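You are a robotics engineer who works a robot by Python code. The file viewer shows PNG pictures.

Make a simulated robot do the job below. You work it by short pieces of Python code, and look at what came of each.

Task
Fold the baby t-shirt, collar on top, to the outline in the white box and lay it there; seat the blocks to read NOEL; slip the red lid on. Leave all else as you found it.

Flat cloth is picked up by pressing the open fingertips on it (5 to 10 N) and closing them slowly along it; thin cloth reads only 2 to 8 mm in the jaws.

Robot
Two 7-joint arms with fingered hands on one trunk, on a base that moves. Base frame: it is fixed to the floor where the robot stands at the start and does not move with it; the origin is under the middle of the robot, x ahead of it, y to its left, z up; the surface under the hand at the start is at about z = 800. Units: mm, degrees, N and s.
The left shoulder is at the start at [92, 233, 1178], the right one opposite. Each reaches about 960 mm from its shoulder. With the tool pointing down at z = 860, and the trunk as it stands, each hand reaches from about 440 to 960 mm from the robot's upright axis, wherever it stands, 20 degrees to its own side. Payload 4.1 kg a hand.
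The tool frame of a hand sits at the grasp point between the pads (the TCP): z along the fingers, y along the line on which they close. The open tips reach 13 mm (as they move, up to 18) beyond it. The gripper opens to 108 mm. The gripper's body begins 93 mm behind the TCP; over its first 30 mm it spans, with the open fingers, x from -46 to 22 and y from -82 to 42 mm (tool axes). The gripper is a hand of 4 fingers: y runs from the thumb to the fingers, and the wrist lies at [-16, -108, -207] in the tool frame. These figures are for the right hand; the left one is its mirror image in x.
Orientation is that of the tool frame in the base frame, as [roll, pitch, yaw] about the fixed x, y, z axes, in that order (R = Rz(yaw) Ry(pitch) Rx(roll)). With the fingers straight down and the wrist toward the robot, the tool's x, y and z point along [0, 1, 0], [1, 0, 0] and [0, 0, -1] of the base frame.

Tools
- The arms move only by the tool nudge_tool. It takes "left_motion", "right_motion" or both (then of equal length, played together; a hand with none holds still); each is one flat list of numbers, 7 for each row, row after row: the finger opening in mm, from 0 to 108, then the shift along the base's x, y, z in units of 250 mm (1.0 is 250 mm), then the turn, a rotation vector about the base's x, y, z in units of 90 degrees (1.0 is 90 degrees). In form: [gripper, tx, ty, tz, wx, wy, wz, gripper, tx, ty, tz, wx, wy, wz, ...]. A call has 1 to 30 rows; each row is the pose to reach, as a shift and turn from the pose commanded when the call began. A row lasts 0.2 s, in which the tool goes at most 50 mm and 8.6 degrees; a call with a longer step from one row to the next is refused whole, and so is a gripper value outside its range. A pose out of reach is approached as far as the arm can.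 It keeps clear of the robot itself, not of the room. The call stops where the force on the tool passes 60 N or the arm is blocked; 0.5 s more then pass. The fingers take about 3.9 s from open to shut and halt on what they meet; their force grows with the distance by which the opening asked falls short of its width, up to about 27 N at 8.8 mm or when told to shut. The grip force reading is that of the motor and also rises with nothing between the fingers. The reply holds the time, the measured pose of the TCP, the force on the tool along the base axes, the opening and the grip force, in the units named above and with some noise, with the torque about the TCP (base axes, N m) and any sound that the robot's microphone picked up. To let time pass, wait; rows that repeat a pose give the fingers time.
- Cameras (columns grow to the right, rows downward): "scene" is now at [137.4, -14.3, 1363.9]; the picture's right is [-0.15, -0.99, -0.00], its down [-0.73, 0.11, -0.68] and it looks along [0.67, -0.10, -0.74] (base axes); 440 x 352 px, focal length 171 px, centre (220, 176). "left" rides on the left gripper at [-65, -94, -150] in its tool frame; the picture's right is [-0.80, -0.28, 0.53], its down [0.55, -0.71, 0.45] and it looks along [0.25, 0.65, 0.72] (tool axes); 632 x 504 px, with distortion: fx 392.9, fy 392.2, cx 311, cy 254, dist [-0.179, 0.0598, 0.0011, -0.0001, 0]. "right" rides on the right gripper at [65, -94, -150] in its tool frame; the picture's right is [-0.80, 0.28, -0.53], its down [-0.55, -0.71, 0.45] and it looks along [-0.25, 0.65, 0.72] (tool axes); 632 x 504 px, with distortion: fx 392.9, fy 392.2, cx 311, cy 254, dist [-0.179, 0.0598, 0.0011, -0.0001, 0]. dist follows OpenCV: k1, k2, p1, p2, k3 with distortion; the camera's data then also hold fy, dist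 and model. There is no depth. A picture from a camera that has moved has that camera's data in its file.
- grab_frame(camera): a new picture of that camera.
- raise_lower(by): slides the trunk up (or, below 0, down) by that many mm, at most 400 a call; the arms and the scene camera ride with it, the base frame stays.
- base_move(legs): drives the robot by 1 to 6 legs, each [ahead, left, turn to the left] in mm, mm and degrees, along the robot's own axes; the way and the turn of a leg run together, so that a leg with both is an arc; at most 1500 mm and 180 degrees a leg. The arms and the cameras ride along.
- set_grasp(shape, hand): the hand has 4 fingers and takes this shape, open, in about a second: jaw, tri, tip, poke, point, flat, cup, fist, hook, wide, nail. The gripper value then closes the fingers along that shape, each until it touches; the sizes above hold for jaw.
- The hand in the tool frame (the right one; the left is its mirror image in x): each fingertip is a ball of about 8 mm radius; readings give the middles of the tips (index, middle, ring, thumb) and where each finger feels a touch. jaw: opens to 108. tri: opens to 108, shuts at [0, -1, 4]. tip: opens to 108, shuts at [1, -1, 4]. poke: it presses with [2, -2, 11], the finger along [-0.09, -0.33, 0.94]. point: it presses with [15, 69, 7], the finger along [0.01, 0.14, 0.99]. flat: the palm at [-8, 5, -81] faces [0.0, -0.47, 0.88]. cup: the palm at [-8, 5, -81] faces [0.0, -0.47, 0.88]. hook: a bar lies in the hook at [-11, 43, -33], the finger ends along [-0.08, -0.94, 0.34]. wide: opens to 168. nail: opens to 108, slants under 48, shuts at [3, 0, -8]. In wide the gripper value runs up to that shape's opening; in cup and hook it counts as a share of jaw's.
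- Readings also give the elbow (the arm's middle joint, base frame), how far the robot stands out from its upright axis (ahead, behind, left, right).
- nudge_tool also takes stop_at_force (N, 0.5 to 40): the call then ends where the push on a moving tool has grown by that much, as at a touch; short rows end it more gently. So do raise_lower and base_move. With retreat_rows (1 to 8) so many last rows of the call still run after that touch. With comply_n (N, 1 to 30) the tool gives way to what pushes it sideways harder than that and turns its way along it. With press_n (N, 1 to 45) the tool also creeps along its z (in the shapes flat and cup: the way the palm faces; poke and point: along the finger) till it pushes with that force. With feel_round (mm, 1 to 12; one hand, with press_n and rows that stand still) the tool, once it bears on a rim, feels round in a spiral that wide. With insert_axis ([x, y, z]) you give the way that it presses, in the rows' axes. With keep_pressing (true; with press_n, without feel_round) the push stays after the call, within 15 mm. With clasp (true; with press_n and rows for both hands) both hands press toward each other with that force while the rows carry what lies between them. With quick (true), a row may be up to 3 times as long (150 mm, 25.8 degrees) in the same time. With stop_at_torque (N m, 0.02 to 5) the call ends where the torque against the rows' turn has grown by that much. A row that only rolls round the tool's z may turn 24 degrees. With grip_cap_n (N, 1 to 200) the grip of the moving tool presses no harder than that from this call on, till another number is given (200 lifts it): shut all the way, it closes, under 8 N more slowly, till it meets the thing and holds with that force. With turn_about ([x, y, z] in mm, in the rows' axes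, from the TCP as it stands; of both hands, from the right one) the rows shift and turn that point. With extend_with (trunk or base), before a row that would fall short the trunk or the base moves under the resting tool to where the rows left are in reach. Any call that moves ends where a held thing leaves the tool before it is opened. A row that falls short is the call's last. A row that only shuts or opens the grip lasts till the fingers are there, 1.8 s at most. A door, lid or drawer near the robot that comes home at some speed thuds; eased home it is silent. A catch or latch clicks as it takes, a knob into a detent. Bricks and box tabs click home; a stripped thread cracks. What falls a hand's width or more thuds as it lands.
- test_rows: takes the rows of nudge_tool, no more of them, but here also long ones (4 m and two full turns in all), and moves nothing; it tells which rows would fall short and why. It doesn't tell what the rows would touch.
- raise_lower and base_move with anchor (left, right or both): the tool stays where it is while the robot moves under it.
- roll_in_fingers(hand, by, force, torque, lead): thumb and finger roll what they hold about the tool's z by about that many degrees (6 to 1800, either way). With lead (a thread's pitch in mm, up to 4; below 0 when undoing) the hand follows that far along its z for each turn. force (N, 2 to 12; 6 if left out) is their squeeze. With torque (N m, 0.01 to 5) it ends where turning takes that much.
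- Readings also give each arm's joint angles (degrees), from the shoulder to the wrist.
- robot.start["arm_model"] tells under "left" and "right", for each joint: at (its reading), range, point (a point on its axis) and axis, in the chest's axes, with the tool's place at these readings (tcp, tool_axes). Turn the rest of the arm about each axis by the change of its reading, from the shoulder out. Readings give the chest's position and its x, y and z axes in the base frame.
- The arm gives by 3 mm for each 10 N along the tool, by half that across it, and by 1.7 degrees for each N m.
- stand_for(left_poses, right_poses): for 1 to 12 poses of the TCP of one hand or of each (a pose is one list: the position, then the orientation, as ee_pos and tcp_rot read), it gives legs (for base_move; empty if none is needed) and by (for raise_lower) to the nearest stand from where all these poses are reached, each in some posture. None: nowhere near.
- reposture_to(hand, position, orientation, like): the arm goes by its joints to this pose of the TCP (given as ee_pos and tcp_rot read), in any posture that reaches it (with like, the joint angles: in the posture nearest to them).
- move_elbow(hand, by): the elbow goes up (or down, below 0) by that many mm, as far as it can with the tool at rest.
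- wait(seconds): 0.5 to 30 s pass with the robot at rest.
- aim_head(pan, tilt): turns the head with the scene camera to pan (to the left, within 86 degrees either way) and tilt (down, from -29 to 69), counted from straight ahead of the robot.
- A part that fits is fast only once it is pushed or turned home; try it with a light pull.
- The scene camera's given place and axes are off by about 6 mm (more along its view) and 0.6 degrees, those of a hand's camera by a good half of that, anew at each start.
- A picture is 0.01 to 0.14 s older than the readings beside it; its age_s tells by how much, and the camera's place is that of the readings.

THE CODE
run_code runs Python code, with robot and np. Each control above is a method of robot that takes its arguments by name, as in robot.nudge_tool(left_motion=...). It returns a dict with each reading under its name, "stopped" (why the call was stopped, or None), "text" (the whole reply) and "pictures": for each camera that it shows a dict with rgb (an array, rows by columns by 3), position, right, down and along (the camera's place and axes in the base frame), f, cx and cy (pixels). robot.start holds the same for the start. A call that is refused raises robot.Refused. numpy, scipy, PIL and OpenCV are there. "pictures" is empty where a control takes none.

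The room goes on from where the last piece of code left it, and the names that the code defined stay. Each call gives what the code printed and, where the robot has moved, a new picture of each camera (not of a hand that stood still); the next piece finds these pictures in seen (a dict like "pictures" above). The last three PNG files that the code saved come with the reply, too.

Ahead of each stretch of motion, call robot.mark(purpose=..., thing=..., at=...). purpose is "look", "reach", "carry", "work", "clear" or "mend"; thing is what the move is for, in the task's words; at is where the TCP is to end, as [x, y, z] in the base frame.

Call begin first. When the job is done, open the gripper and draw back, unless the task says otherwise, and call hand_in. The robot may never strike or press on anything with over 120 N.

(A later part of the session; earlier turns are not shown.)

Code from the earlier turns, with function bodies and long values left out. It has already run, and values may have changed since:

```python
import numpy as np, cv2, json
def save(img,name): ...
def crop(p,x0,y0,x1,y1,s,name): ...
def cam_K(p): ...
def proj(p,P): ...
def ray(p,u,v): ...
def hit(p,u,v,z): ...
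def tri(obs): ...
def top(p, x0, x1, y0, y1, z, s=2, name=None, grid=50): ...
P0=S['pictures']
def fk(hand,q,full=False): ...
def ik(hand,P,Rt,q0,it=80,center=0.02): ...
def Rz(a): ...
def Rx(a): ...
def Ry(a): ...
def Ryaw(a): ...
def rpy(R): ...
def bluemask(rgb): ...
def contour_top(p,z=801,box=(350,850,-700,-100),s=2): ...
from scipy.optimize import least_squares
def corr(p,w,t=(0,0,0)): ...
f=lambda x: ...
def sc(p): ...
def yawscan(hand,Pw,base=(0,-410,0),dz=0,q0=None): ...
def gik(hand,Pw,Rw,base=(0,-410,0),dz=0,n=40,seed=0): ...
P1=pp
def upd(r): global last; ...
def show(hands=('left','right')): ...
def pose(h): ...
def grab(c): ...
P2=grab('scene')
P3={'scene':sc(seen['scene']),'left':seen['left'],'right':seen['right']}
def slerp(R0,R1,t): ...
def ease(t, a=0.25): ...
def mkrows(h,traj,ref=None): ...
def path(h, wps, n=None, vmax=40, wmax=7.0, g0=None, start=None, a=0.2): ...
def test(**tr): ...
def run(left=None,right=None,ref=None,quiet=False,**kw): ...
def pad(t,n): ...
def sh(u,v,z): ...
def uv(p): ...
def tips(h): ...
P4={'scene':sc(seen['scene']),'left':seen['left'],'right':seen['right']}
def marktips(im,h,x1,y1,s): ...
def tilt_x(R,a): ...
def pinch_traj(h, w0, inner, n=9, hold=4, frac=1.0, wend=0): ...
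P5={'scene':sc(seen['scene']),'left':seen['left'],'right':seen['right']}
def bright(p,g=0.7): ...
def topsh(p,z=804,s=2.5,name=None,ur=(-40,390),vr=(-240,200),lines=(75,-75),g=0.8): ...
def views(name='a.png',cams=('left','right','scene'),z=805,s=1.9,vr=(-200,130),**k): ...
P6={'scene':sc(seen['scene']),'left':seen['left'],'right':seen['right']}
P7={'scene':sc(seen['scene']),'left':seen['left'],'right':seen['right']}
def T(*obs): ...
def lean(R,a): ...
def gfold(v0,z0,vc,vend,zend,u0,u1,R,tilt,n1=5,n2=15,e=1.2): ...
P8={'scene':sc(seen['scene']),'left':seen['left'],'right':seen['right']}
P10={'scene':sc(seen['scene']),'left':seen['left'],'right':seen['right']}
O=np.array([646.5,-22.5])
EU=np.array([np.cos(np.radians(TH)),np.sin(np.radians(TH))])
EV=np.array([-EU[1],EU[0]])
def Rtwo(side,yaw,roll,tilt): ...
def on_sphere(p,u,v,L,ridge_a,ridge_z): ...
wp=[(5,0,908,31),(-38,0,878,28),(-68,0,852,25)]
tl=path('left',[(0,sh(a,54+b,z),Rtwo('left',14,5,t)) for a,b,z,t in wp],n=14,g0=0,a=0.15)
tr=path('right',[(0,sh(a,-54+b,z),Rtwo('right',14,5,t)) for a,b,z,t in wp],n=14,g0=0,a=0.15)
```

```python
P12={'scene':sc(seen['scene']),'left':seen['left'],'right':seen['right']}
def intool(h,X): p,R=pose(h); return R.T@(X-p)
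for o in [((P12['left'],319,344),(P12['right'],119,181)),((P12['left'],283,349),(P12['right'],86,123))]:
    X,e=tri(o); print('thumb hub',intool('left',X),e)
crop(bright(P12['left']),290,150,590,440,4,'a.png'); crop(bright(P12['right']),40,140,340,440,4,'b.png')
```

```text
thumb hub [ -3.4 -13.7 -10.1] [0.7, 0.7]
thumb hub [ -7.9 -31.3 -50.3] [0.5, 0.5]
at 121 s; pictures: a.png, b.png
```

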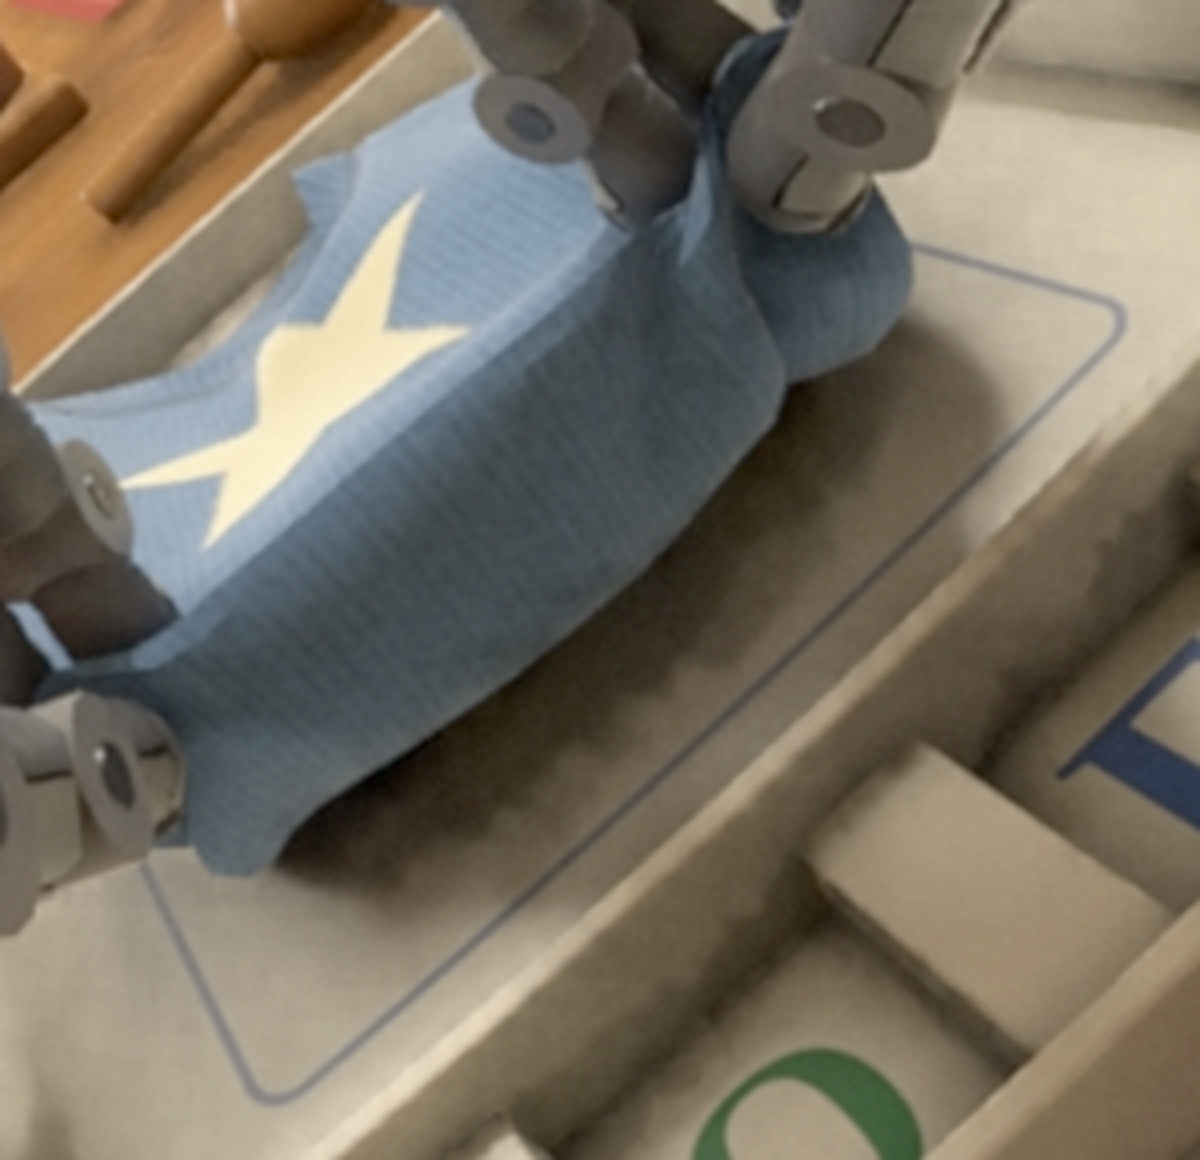

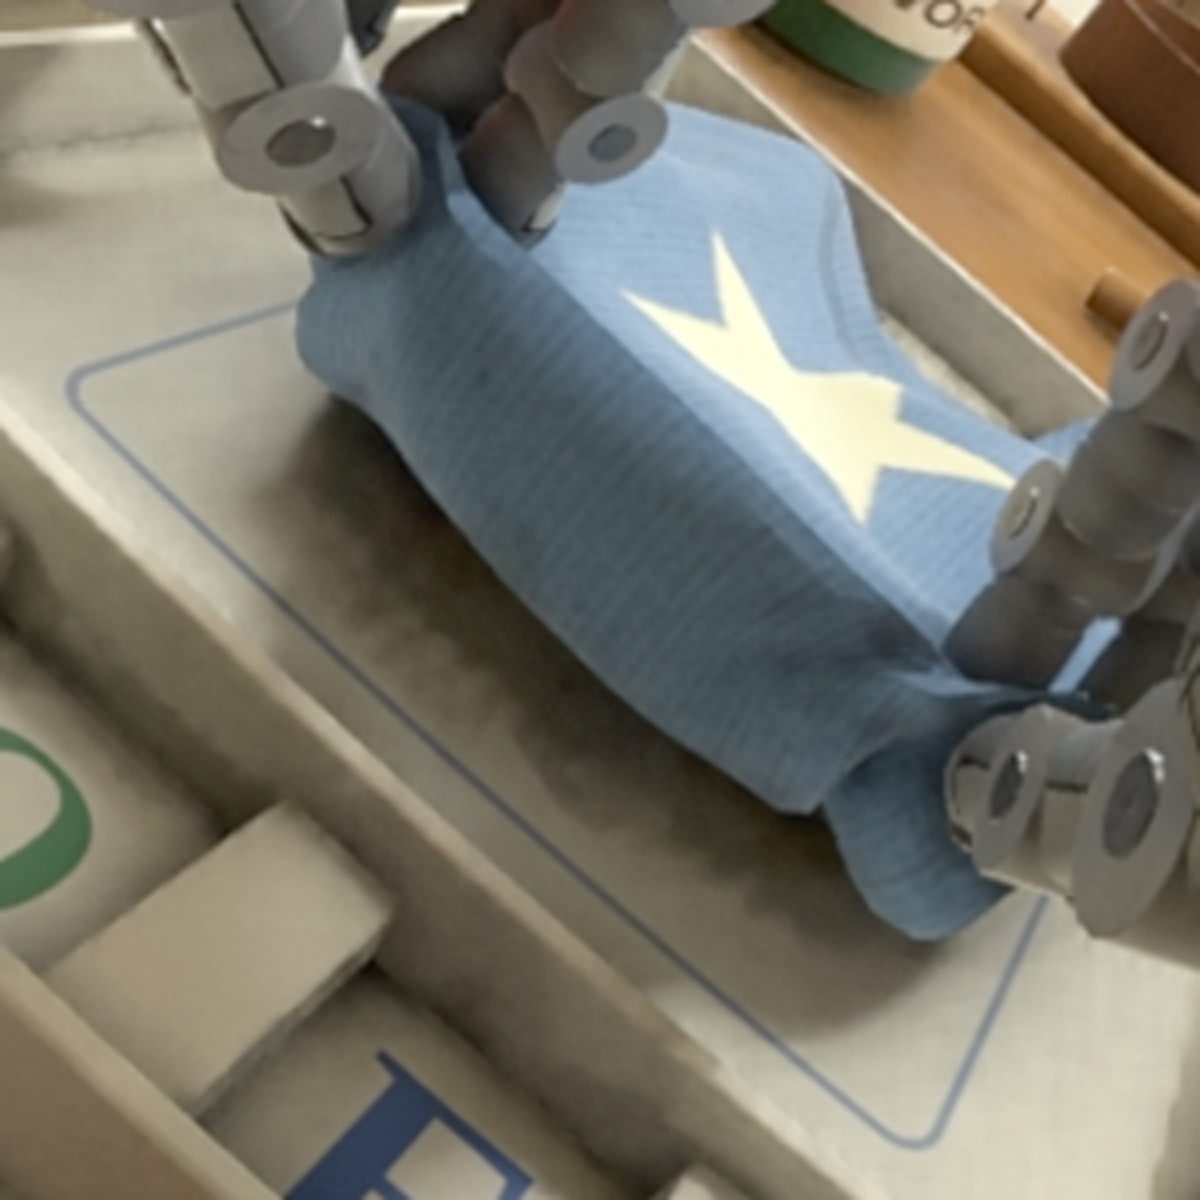

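```python
wp=[(-78,0,838,19),(-79,0,825,13)]
tl=path('left',[(0,sh(a,55+b,z),Rtwo('left',14,4,t)) for a,b,z,t in wp],n=7,g0=0)
tr=path('right',[(0,sh(a,-55+b,z),Rtwo('right',14,4,t)) for a,b,z,t in wp],n=7,g0=0)
run(left=tl,right=tr)
robot.mark(purpose="clear",thing="baby t-shirt",at=list(sh(-85,75,900)))
rel=[(10,-79,55,826,13),(15,-79,55,828,13),(19,-79,55,831,12),(20,-80,55,837,12),(22,-81,56,848,12),(24,-83,60,866,12),(26,-85,70,888,12),(28,-86,82,905,12),(28,-86,88,912,12)]
tl=[(g,sh(a,b,z),Rtwo('left',14,4,t)) for g,a,b,z,t in rel]; tr=[(g,sh(a,-b,z),Rtwo('right',14,4,t)) for g,a,b,z,t in rel]
run(left=tl,right=tr)
views(s=2.2,vr=(-125,125),ur=(-170,170),z=818)
```

```text
t 123.2 stopped None base [-2.1, 5.9, -0.2] chest z 1157.1
  left [564.4  27.6 826.7] [166.3   1.   78.7] F [-0.1 -0.3  3.8] w 7.2 gf 9.2 q [ 101.   32. -114.  118. -152.   67.  -54.]
  right [569.7 -81.9 825.8] [166.6  -0.3 107.7] F [-0.7  1.   2.9] w 6.5 gf 9.3 q [ 27.  34. -51. 127.   5. -78.  53.]
   ["left joints allow a turn about the tool's z of: [150.0, -50.0]", "right joints allow a turn about the tool's z of: [30.0, -210.0]"]
t 125.7 stopped None base [-2.1, 5.9, -0.2] chest z 1156.4
  left [556.7  61.3 910.3] [167.5   0.7  78.2] F [-1.2  1.6 -0.4] w 27.0 gf 0.1 q [ 113.   42. -115.  125. -143.   60.  -59.]
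  right [ 565.7 -114.5  911.1] [167.4  -1.2 107.2] F [ 0.1 -1.7  1.1] w 27.0 gf 0.1 q [ 32.  39. -42. 136.  18. -88.  52.]
   ["left joints allow a turn about the tool's z of: [140.0, -290.0]", "right joints allow a turn about the tool's z of: [40.0, -260.0]"]
at 126 s; pictures: scene, right, left, a.png
```

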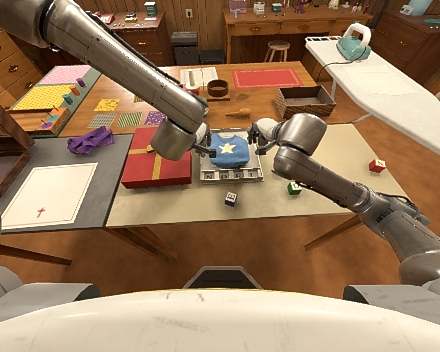

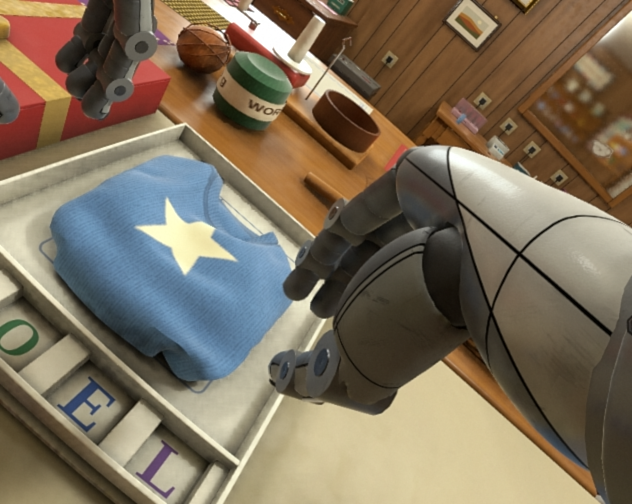

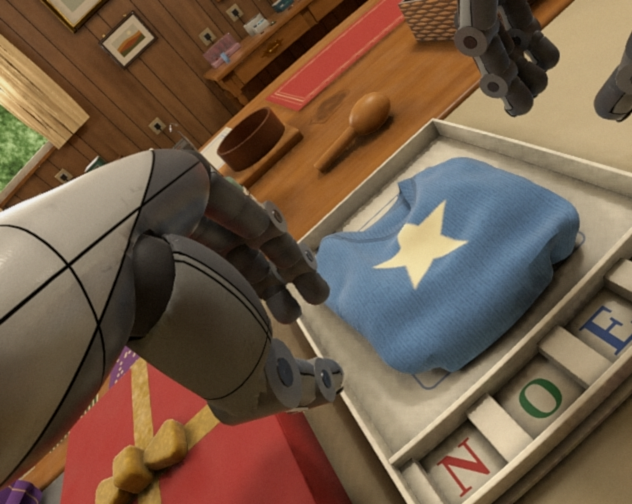

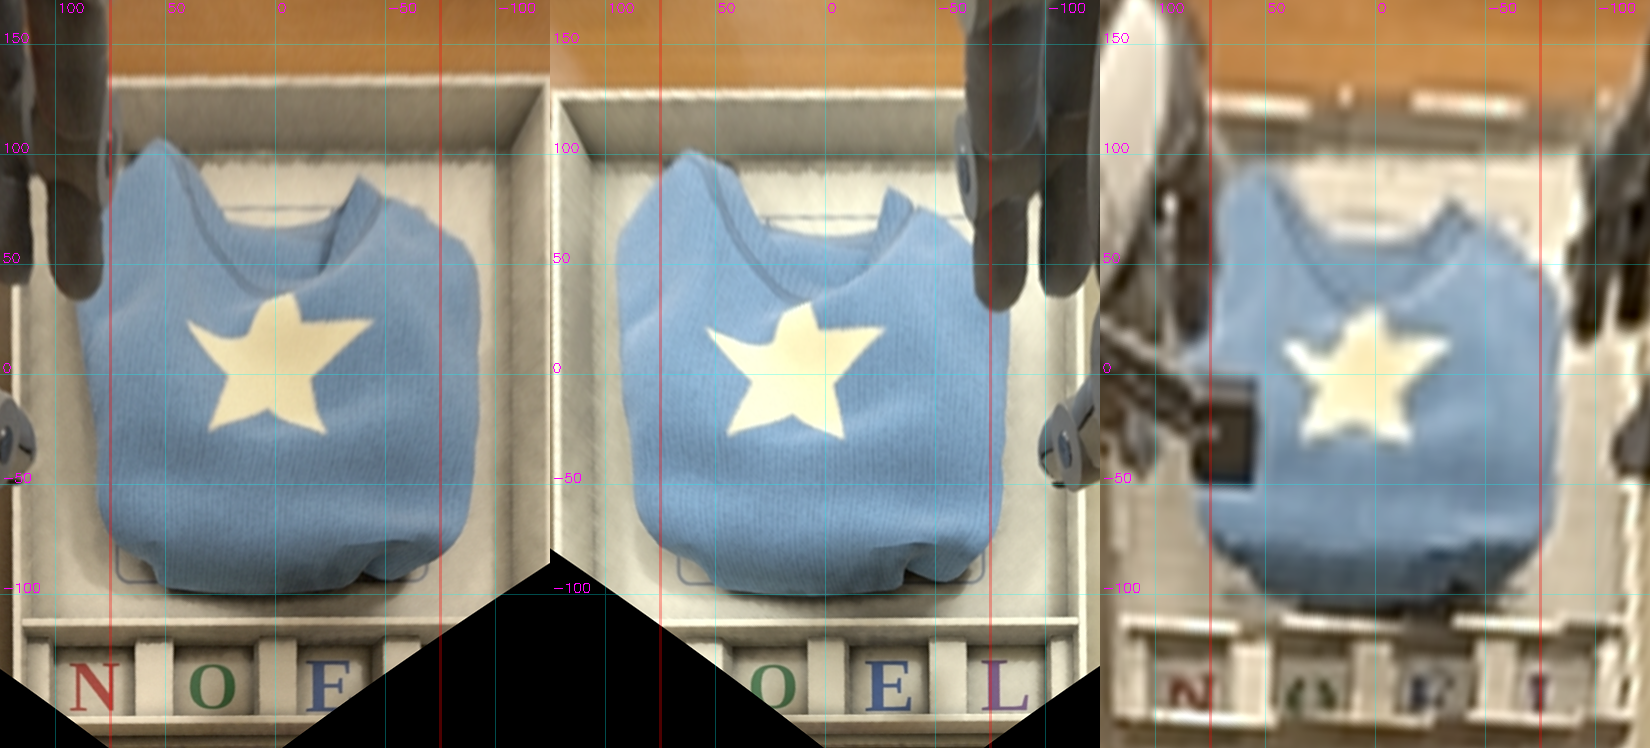

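```python
P13={'scene':sc(seen['scene']),'left':seen['left'],'right':seen['right']}
for a,b in [((373,268),(136,227)),((415,288),(185,274)),((467,242),(236,260)),((445,202),(168,199)),((415,288),(136,227)),((373,268),(168,199)),((467,242),(185,274)),((445,202),(236,260)),((398,183),(272,232))]:
    T((P13['left'],*a),(P13['right'],*b))
# visual hull style outline: carve with all three views
def hull(views_,zs=np.arange(805,866,2.),s=1,ur=(-120,120),vr=(-120,120)):
    us=np.arange(ur[1],ur[0],-1/s); vs=np.arange(vr[1],vr[0],-1/s); U_,V_=np.meshgrid(us,vs,indexing='ij'); XY=O+U_[...,None]*EU+V_[...,None]*EV
    out=[]
    for z in zs:
        ok=np.ones(U_.shape,bool)
        for p in views_:
            rgb=p['rgb'].astype(int); m=bluemask(p['rgb'])|((rgb[...,0]>200)&(rgb[...,0]-rgb[...,2]>35)&(rgb[...,1]>190)).astype(np.uint8)
            m=cv2.morphologyEx(m,cv2.MORPH_CLOSE,np.ones((5,5),np.uint8))
            q=proj(p,np.concatenate([XY,np.full(U_.shape+(1,),z)],-1)).astype(np.float32)
            ok&=cv2.remap(m,q[...,0],q[...,1],cv2.INTER_NEAREST)>0
        out.append(ok)
    return np.array(out),zs,us,vs
H,zs,us,vs=hull([P13['left'],P13['right']])
for z,h in list(zip(zs,H))[::3]:
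    if h.any():
        print(z,[(a,(vs[h[np.argmin(abs(us-a))]].max(),vs[h[np.argmin(abs(us-a))]].min())) for a in(-60,-20,20) if h[np.argmin(abs(us-a))].any()])
crop(bright(P13['right'],0.9),0,110,330,440,4,'a.png'); crop(bright(P13['left'],0.8),290,100,632,440,4,'b.png')
```

```text
[-32.2  39.6 847. ] [612.3  15.4 847. ] [15.7, 15.7]
[ 65.6  15.3 713.9] [711.2  -3.8 713.9] [1.8, 1.8]
[-19.6 -25.1 833.2] [628.2 -48.6 833.2] [16.3, 16.3]
[-87.    3.4 916.1] [559.4 -23.7 916.1] [0.2, 0.2]
[-46.8  32.9 841.6] [598.    7.9 841.6] [0.5, 0.5]
[ -0.5  42.1 837.8] [643.8  19.5 837.8] [0.7, 0.7]
[-48.2 -13.2 841.4] [599.1 -38.2 841.4] [0.4, 0.4]
[ -8.7 -29.6 845. ] [639.4 -52.5 845. ] [0.4, 0.4]
[ 66.  -30.5 832.4] [714.  -49.5 832.4] [1.2, 1.2]
805.0 [(-60, (np.float64(78.0), np.float64(-79.0))), (-20, (np.float64(81.0), np.float64(-82.0))), (20, (np.float64(88.0), np.float64(-85.0)))]
811.0 [(-60, (np.float64(78.0), np.float64(-79.0))), (-20, (np.float64(81.0), np.float64(-82.0))), (20, (np.float64(88.0), np.float64(-84.0)))]
817.0 [(-60, (np.float64(79.0), np.float64(-80.0))), (-20, (np.float64(82.0), np.float64(-81.0))), (20, (np.float64(88.0), np.float64(-83.0)))]
823.0 [(-60, (np.float64(117.0), np.float64(-80.0))), (-20, (np.float64(82.0), np.float64(-81.0))), (20, (np.float64(118.0), np.float64(-82.0)))]
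829.0 [(-60, (np.float64(79.0), np.float64(-79.0))), (-20, (np.float64(82.0), np.float64(-81.0))), (20, (np.float64(115.0), np.float64(-70.0)))]
835.0 [(-60, (np.float64(76.0), np.float64(-78.0))), (-20, (np.float64(81.0), np.float64(-80.0))), (20, (np.float64(78.0), np.float64(-67.0)))]
841.0 [(-60, (np.float64(72.0), np.float64(-74.0))), (-20, (np.float64(77.0), np.float64(-76.0))), (20, (np.float64(76.0), np.float64(-66.0)))]
847.0 [(-60, (np.float64(68.0), np.float64(-70.0))), (-20, (np.float64(73.0), np.float64(-71.0))), (20, (np.float64(74.0), np.float64(-66.0)))]
853.0 [(-60, (np.float64(65.0), np.float64(-66.0))), (-20, (np.float64(69.0), np.float64(-67.0))), (20, (np.float64(67.0), np.float64(-59.0)))]
859.0 [(-60, (np.float64(62.0), np.float64(-63.0))), (-20, (np.float64(66.0), np.float64(-63.0))), (20, (np.float64(60.0), np.float64(-55.0)))]
865.0 [(-60, (np.float64(59.0), np.float64(-59.0))), (-20, (np.float64(61.0), np.float64(-58.0))), (20, (np.float64(50.0), np.float64(-54.0)))]
at 126 s; pictures: a.png, b.png
```

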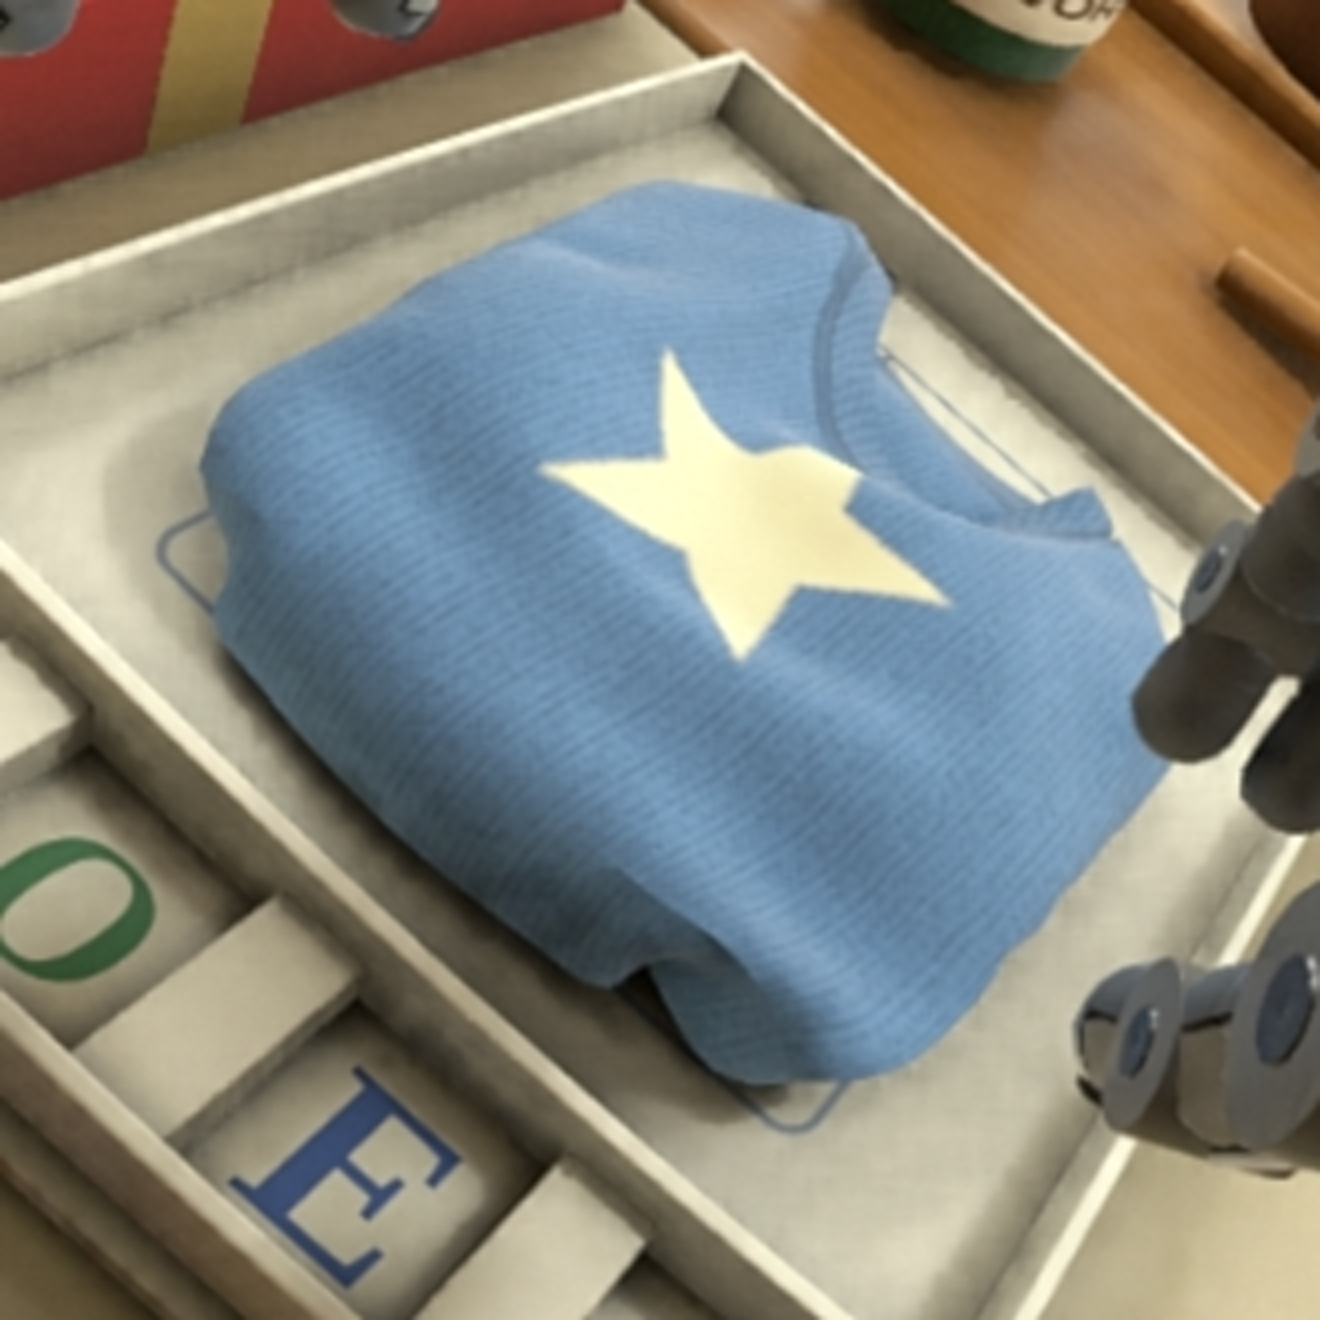

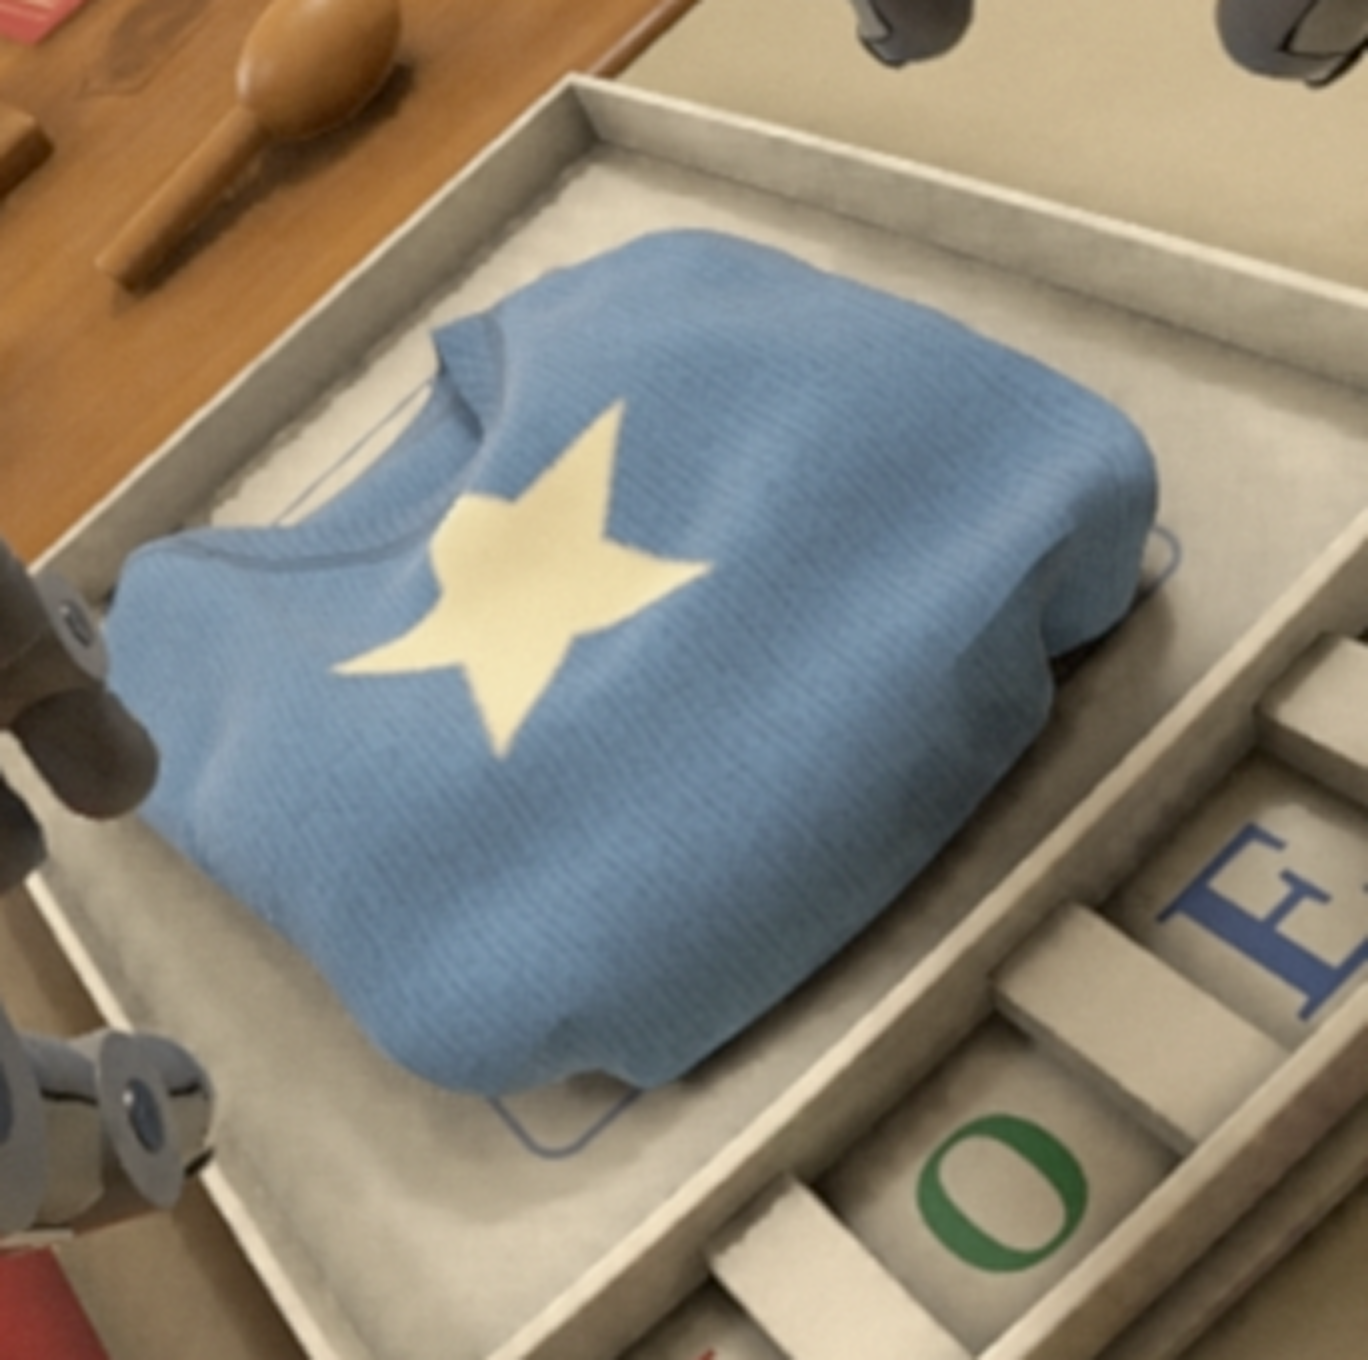

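```python
crop(bright(P13['right'],0.8),0,0,240,200,5,'a.png')
crop(bright(P10['right'],0.8),0,0,200,504,2.6,'b.png')
crop(bright(P13['left'],0.8),40,340,420,504,3.6,'c.png')
```

```text
at 126 s; pictures: a.png, b.png, c.png
```

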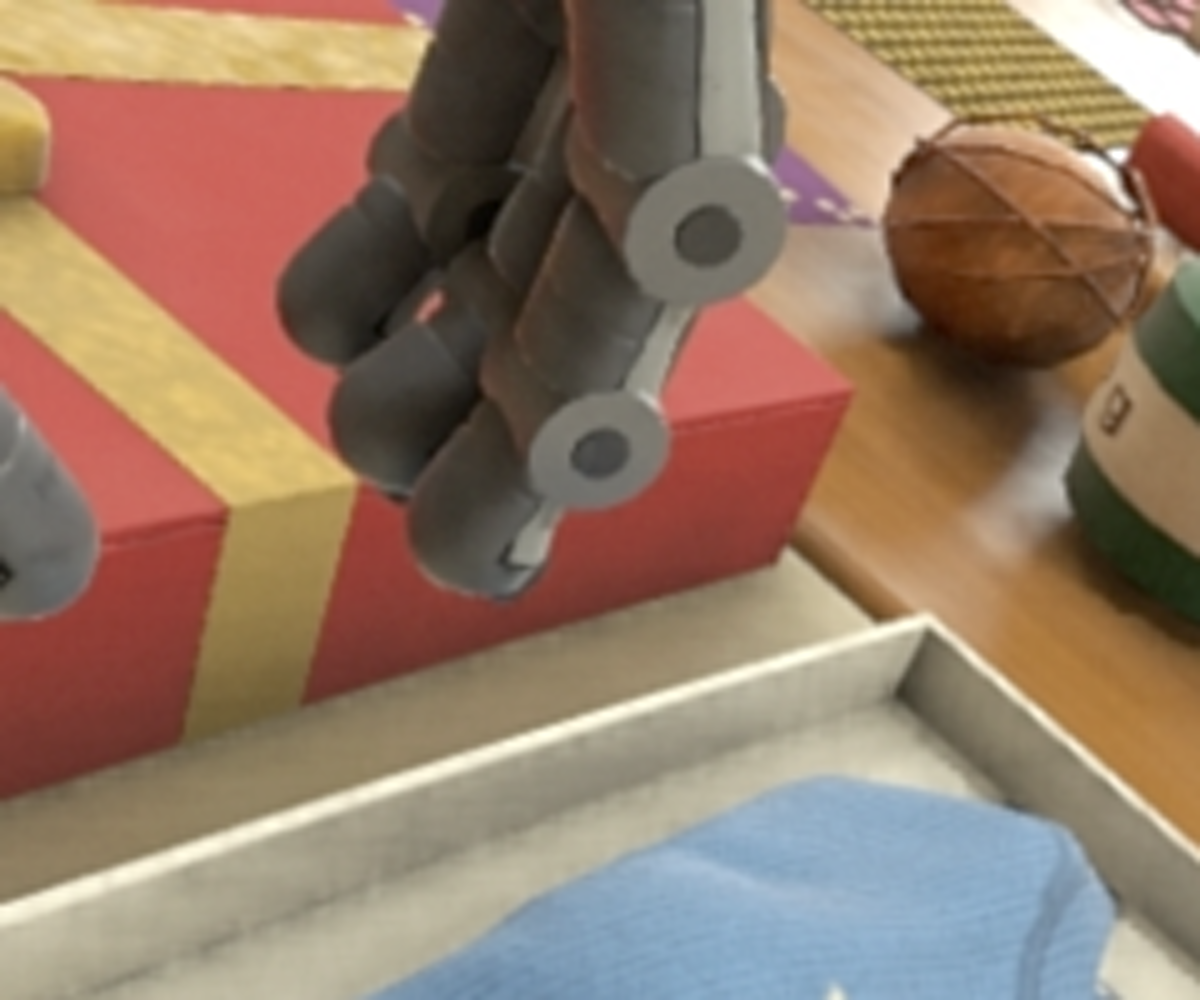

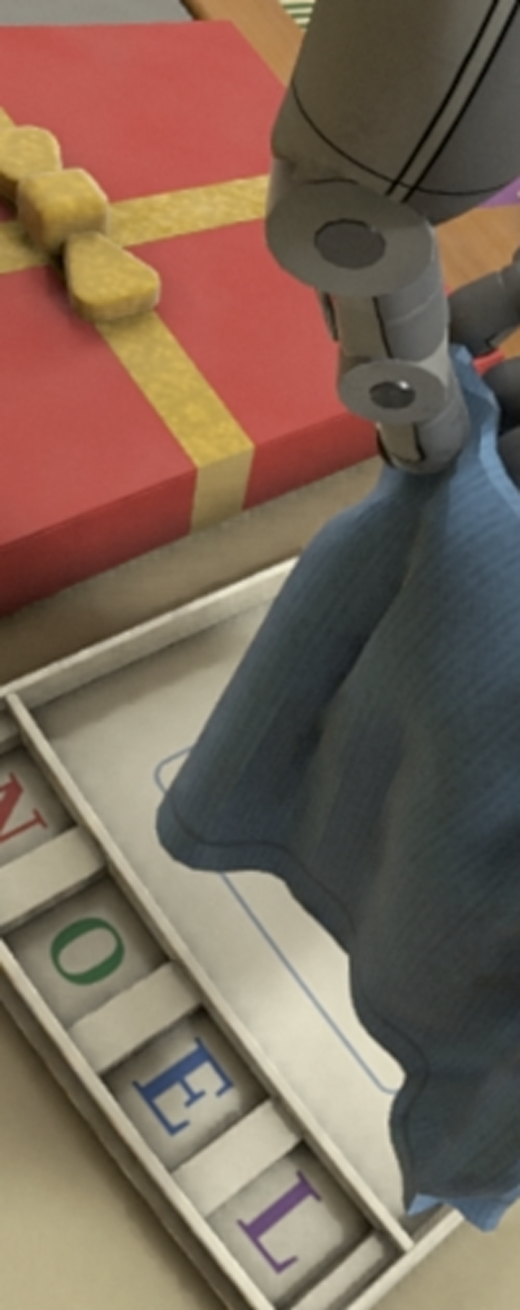

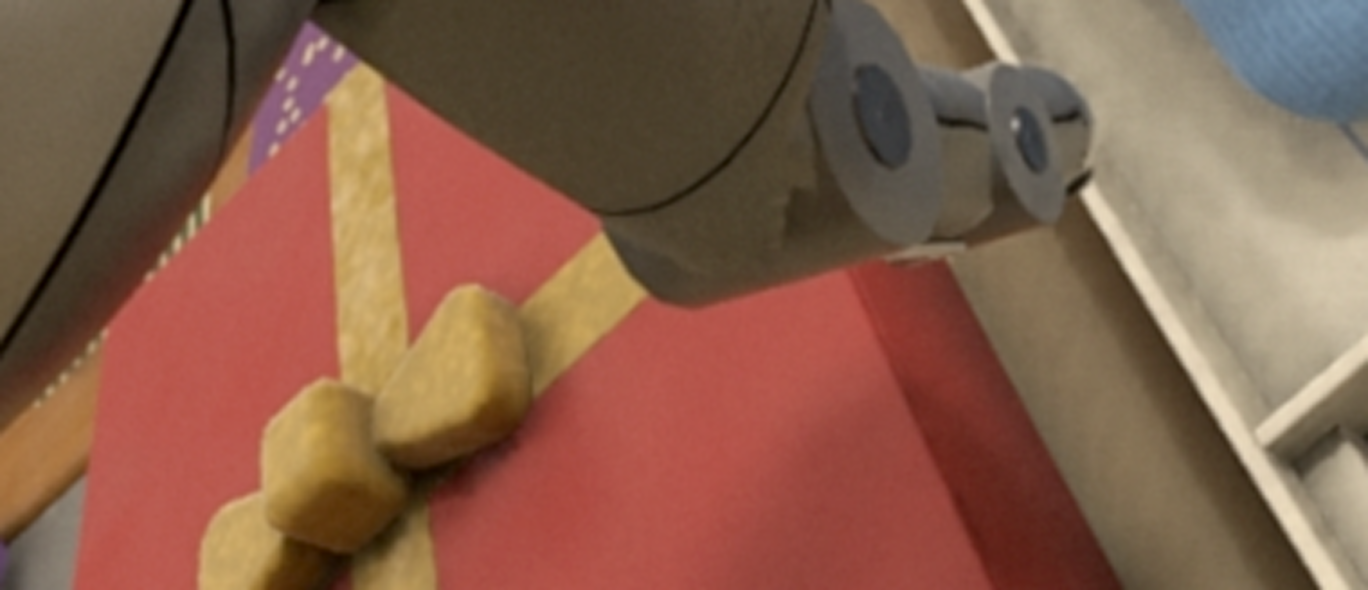

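```python
print('lid far right bottom',hit(P13['right'],778/5,565/5,801.5))
c,r=ray(P13['right'],853/5,388/5); B=hit(P13['right'],778/5,565/5,801.5)
t=((B-c)[:2]@r[:2])/(r[:2]@r[:2]); print('top above it',c+t*r)
print('ribbon top near'); T((P13['right'],226/5,508/5),(P10['right'],197/2.6,468/2.6),(P4['right'],100+1255/4.5,318/4.5))
print('ribbon top far'); T((P13['right'],356/5,484/5),(P10['right'],254/2.6,447/2.6),(P4['right'],100+1324/4.5,376/4.5))
print('ribbon bottom'); T((P13['right'],184/5,742/5),(P10['right'],190/2.6,533/2.6),(P4['right'],100+1165/4.5,420/4.5))
print('far left top'); T((P13['left'],40+105/3.6,340+335/3.6),(P10['right'],232/2.6,22/2.6))
print('box far left rim'); T((P13['right'],925/5,615/5),(P0['left'],320,357))
print('box far right rim'); T((P13['left'],290+573/4,100+73/4),(P0['left'],520.5,219))
```

```text
lid far right bottom [766.3 145.7 801.5]
top above it [765.8 146.4 848.2]
ribbon top near
[-27.5 155.9 848. ] [610.9 131.7 848. ] [1.3, 1.3, 2.4]
ribbon top far
[ -3.5 156.5 847.9] [634.8 133.6 847.9] [1.4, 1.5, 2.6]
ribbon bottom
[-29.4 152.  809.1] [609.2 127.8 809.1] [1.9, 1.5, 0.8]
far left top
[121.9 410.5 845.3] [746.7 393.8 845.3] [1.7, 1.7]
box far left rim
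[118.2 117.6 823.7] [758.4 101.1 823.7] [0.9, 0.9]
box far right rim
[ 115.  -116.3  829.2] [ 767.4 -132.6  829.2] [0.5, 0.5]
at 126 s; pictures: none, as the robot has not moved
```

```python
def tile(p,cx,cy,z,h=36,s=5.5,g=0.8): return top(bright(p,g),cx-h,cx+h,cy-h,cy+h,z,s,None,10)
Z=833
r1=np.hstack([tile(P7['left'],546,-599,Z),tile(P7['right'],546,-599,Z),tile(P8['left'],546,-599,Z),tile(P10['left'],505,55,805)])
r2=np.hstack([tile(P4['left'],448,-252,Z),tile(P5['left'],448,-252,Z),tile(P4['right'],537,-224,Z),tile(P5['right'],537,-224,Z)])
r3=np.hstack([tile(sc(P1),407,-23,Z),tile(P2,407,-23,Z),tile(P10['scene'],407,-23,Z),tile(P6['right'],537,-224,Z)])
save(np.vstack([r1,r2,r3]),'a.png')
```

```text
at 126 s; pictures: a.png
```

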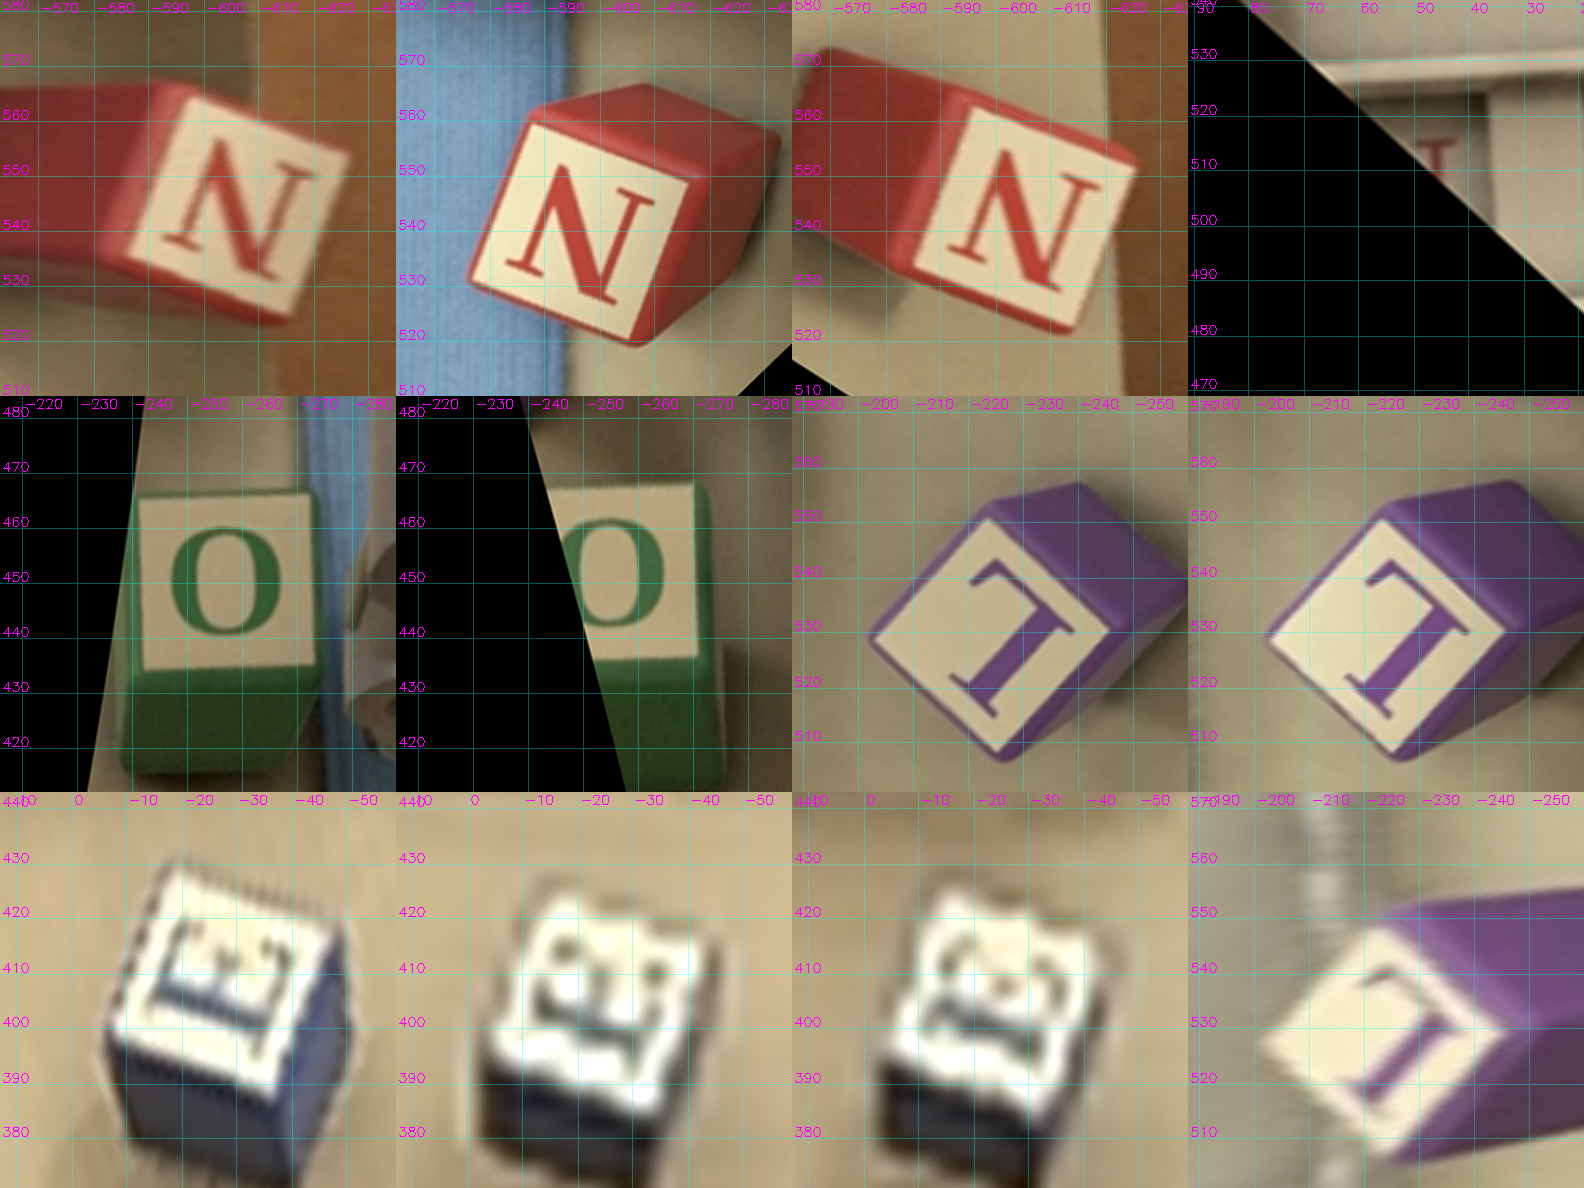

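```python
VIEWS={'0':P0,'3':P3,'4':P4,'5':P5,'6':P6,'7':P7,'8':P8,'10':P10,'12':P12,'13':P13}
def rect(p,C,h,s=5,ang=0):
    e1=np.array([np.cos(np.radians(ang)),np.sin(np.radians(ang))]); e2=np.array([-e1[1],e1[0]])
    g=h-np.arange(int(2*h*s)+1)/s; U_,V_=np.meshgrid(g,g,indexing='ij'); XY=np.array(C[:2])+U_[...,None]*e1+V_[...,None]*e2
    q=proj(p,np.concatenate([XY,np.full(U_.shape+(1,),C[2])],-1)).astype(np.float32)
    return cv2.remap(np.ascontiguousarray(p['rgb']),q[...,0],q[...,1],cv2.INTER_CUBIC)
FE={'pN':(sh(-140,82,805),12,['13left','4right','10right']),
    'pO':(sh(-140,27,805),11,['10left','10right','12left','12right','13left','13right']),
    'pE':(sh(-140,-27,805),11,['10left','10right','13right','4right','5right','13left']),
    'pL':(sh(-140,-82,805),11,['10right','10left','13right','4right','5right']),
    'oL':(sh(-87,72,805),7,['12left','12right','4right','5right','10left','13left']),
    'oR':(sh(-87,-72,805),7,['12left','12right','4right','5right','10left','13right']),
    'txt':(sh(-2,28,805),18,['0left','4right','5right','6right']),
    'bN':(np.array([541,-599,835.]),13,['7right','7left','8left']),
    'bL':(np.array([529,-224,835.]),11,['4right','5right','6right']),
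    'bO':(np.array([450,-254,835.]),12,['4left','5left'])}
def getv(k):
    h='left' if k.endswith('left') else 'right'; return VIEWS[k[:-len(h)]][h],h
OBS=[];rows=[]
for name,(C,h,vs_) in FE.items():
    g=lambda im:cv2.GaussianBlur(cv2.cvtColor(im,cv2.COLOR_RGB2GRAY).astype(np.float32),(0,0),2)
    tpl=g(rect(getv(vs_[0])[0],C,h)); row=[]
    for k in vs_:
        p,hh=getv(k); big=rect(p,C,h+9); m=cv2.matchTemplate(g(big),tpl,cv2.TM_CCOEFF_NORMED); _,mx,_,loc=cv2.minMaxLoc(m)
        X=C+np.array([9-loc[1]/5,9-loc[0]/5,0]); 
        t=cv2.resize(rect(p,X,h),(130,130)); cv2.putText(t,'%s %.2f'%(k,mx),(2,12),0,0.4,(255,0,0),1); row.append(t)
        OBS.append((name,k,proj(p,X),mx))
    rows.append(np.hstack(row+[np.zeros((130,130,3),np.uint8)]*(6-len(row))))
save(np.hstack([np.vstack(rows[:5]),np.vstack(rows[5:])]),'a.png')
```

```text
at 126 s; pictures: a.png
```

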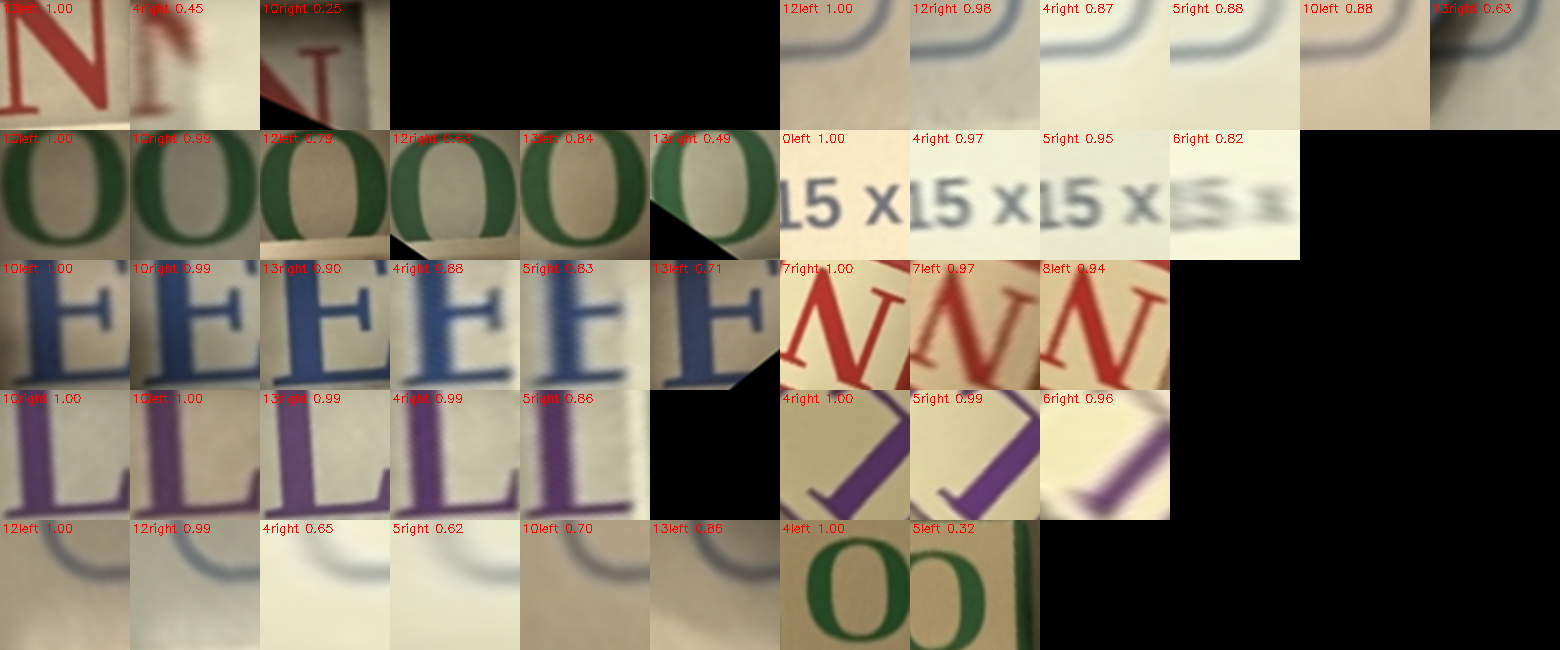

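```python
ob=[(n,k,np.array(q)) for n,k,q,m in OBS if n not in('pN','bO') and m>0.6]
man=[('fr','0left',(520.5,219)),('fr','0right',(74,55)),('fr','13left',(290+573/4-.4,100+73/4-.4)),('fl','13right',(184.6,122.6)),('fl','0left',(320,357)),
('c1','0right',(199.5,165)),('c1','3left',(371,339)),('c2','0right',(256,200.3)),('c2','3left',(447,287)),('hr','4left',(313,116)),('hr','0right',(218.6,497.3)),
('ap','4left',(156,479)),('ap','4right',(156,381)),('ap','0right',(72.5,203)),
('s1','13left',(290+503/4-.4,100+757/4-.4)),('s1','13right',(540/4-.4,110+468/4-.4)),('s2','13left',(290+332/4-.4,100+671/4-.4)),('s2','13right',(668/4-.4,110+348/4-.4)),
('s3','13left',(290+712/4-.4,100+567/4-.4)),('s3','13right',(741/4-.4,110+661/4-.4)),('s4','13left',(290+622/4-.4,100+398/4-.4)),('s4','13right',(951/4-.4,110+605/4-.4))]
ob+=[(n,k,np.array(q,float)) for n,k,q in man]
names=sorted(set(o[0] for o in ob))
X0=np.array([tri([(getv(k)[0],*q) for n_,k,q in ob if n_==n])[0] for n in names])
def resid(x):
    cc={'left':x[:6],'right':x[6:12]}; X=x[12:].reshape(-1,3); r=[]
    for n,k,q in ob:
        p,h=getv(k); P=X[names.index(n)]; dist=np.linalg.norm(P-p['position'])
        sg=np.hypot(0.5,0.7*393/dist)
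        r+=list((proj(corr(p,cc[h][:3],cc[h][3:]),P)-q)/sg)
    for h in cc: r+=list(cc[h][:3]/0.35)+list(cc[h][3:]/2.5)
    return np.array(r)
x0=np.r_[np.zeros(12),X0.ravel()]
sol=least_squares(resid,x0,loss='soft_l1'); print(np.sqrt(np.mean(resid(x0)**2)),np.sqrt(np.mean(sol.fun**2)))
CC={'left':sol.x[:6],'right':sol.x[6:12]}; print({h:np.round(v,2).tolist() for h,v in CC.items()})
print('sd',np.sqrt(np.diag(np.linalg.inv(sol.jac.T@sol.jac)))[:12].round(2).tolist())
for n,X in zip(names,sol.x[12:].reshape(-1,3)): print(n,X,uv(X))
def hc(p,h): return corr(p,CC[h][:3],CC[h][3:])
def cv_(k): p,h=getv(k); return hc(p,h)
def grab(c):
    p=robot.grab_frame(camera=c)['pictures'][c]
    return sc(p) if c=='scene' else hc(p,c)
```

```text
1.8660869348607076 0.4086571945459502
{'left': [0.04, -0.09, -0.07, 1.84, -0.7, -1.78], 'right': [0.23, -0.29, -0.01, 2.13, 0.76, -5.73]}
sd [0.16, 0.15, 0.14, 1.42, 1.21, 1.25, 0.1, 0.13, 0.12, 1.1, 1.11, 1.12]
ap [ 599.5 -271.3  800.8] [ -59.9 -246. ]
bL [ 530.9 -226.7  838.3] [-126.1 -197.9]
bN [ 542.2 -601.   837.7] [-134.4 -572.3]
c1 [ 755.3 -353.2  802.2] [  91.3 -336. ]
c2 [ 760.  -445.2  802.8] [  91.2 -428. ]
fl [754.9  97.  827.6] [114.5 113.7]
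fr [ 767.9 -136.6  826.6] [ 115.2 -120.3]
hr [ 408.6 -555.2  800. ] [-265.5 -519.5]
oL [551.   41.7 808. ] [-92.   69.2]
oR [557.9 -98.8 807.9] [-92.5 -71.6]
pE [505.5 -58.3 808.1] [-142.7  -28.3]
pL [ 508.9 -115.8  807.9] [-142.3  -86. ]
pO [502.6  -4.9 809.6] [-142.8   25.1]
s1 [595.4   6.1 842.5] [-49.6  31.2]
s2 [639.5  17.4 841.8] [-4.9 40.2]
s3 [598.2 -41.3 840.7] [-49.3 -16.2]
s4 [640.1 -56.8 844.8] [ -8.2 -33.9]
txt [640.6   2.6 808.1] [-4.6 25.4]
at 126 s; pictures: none, as the robot has not moved
```

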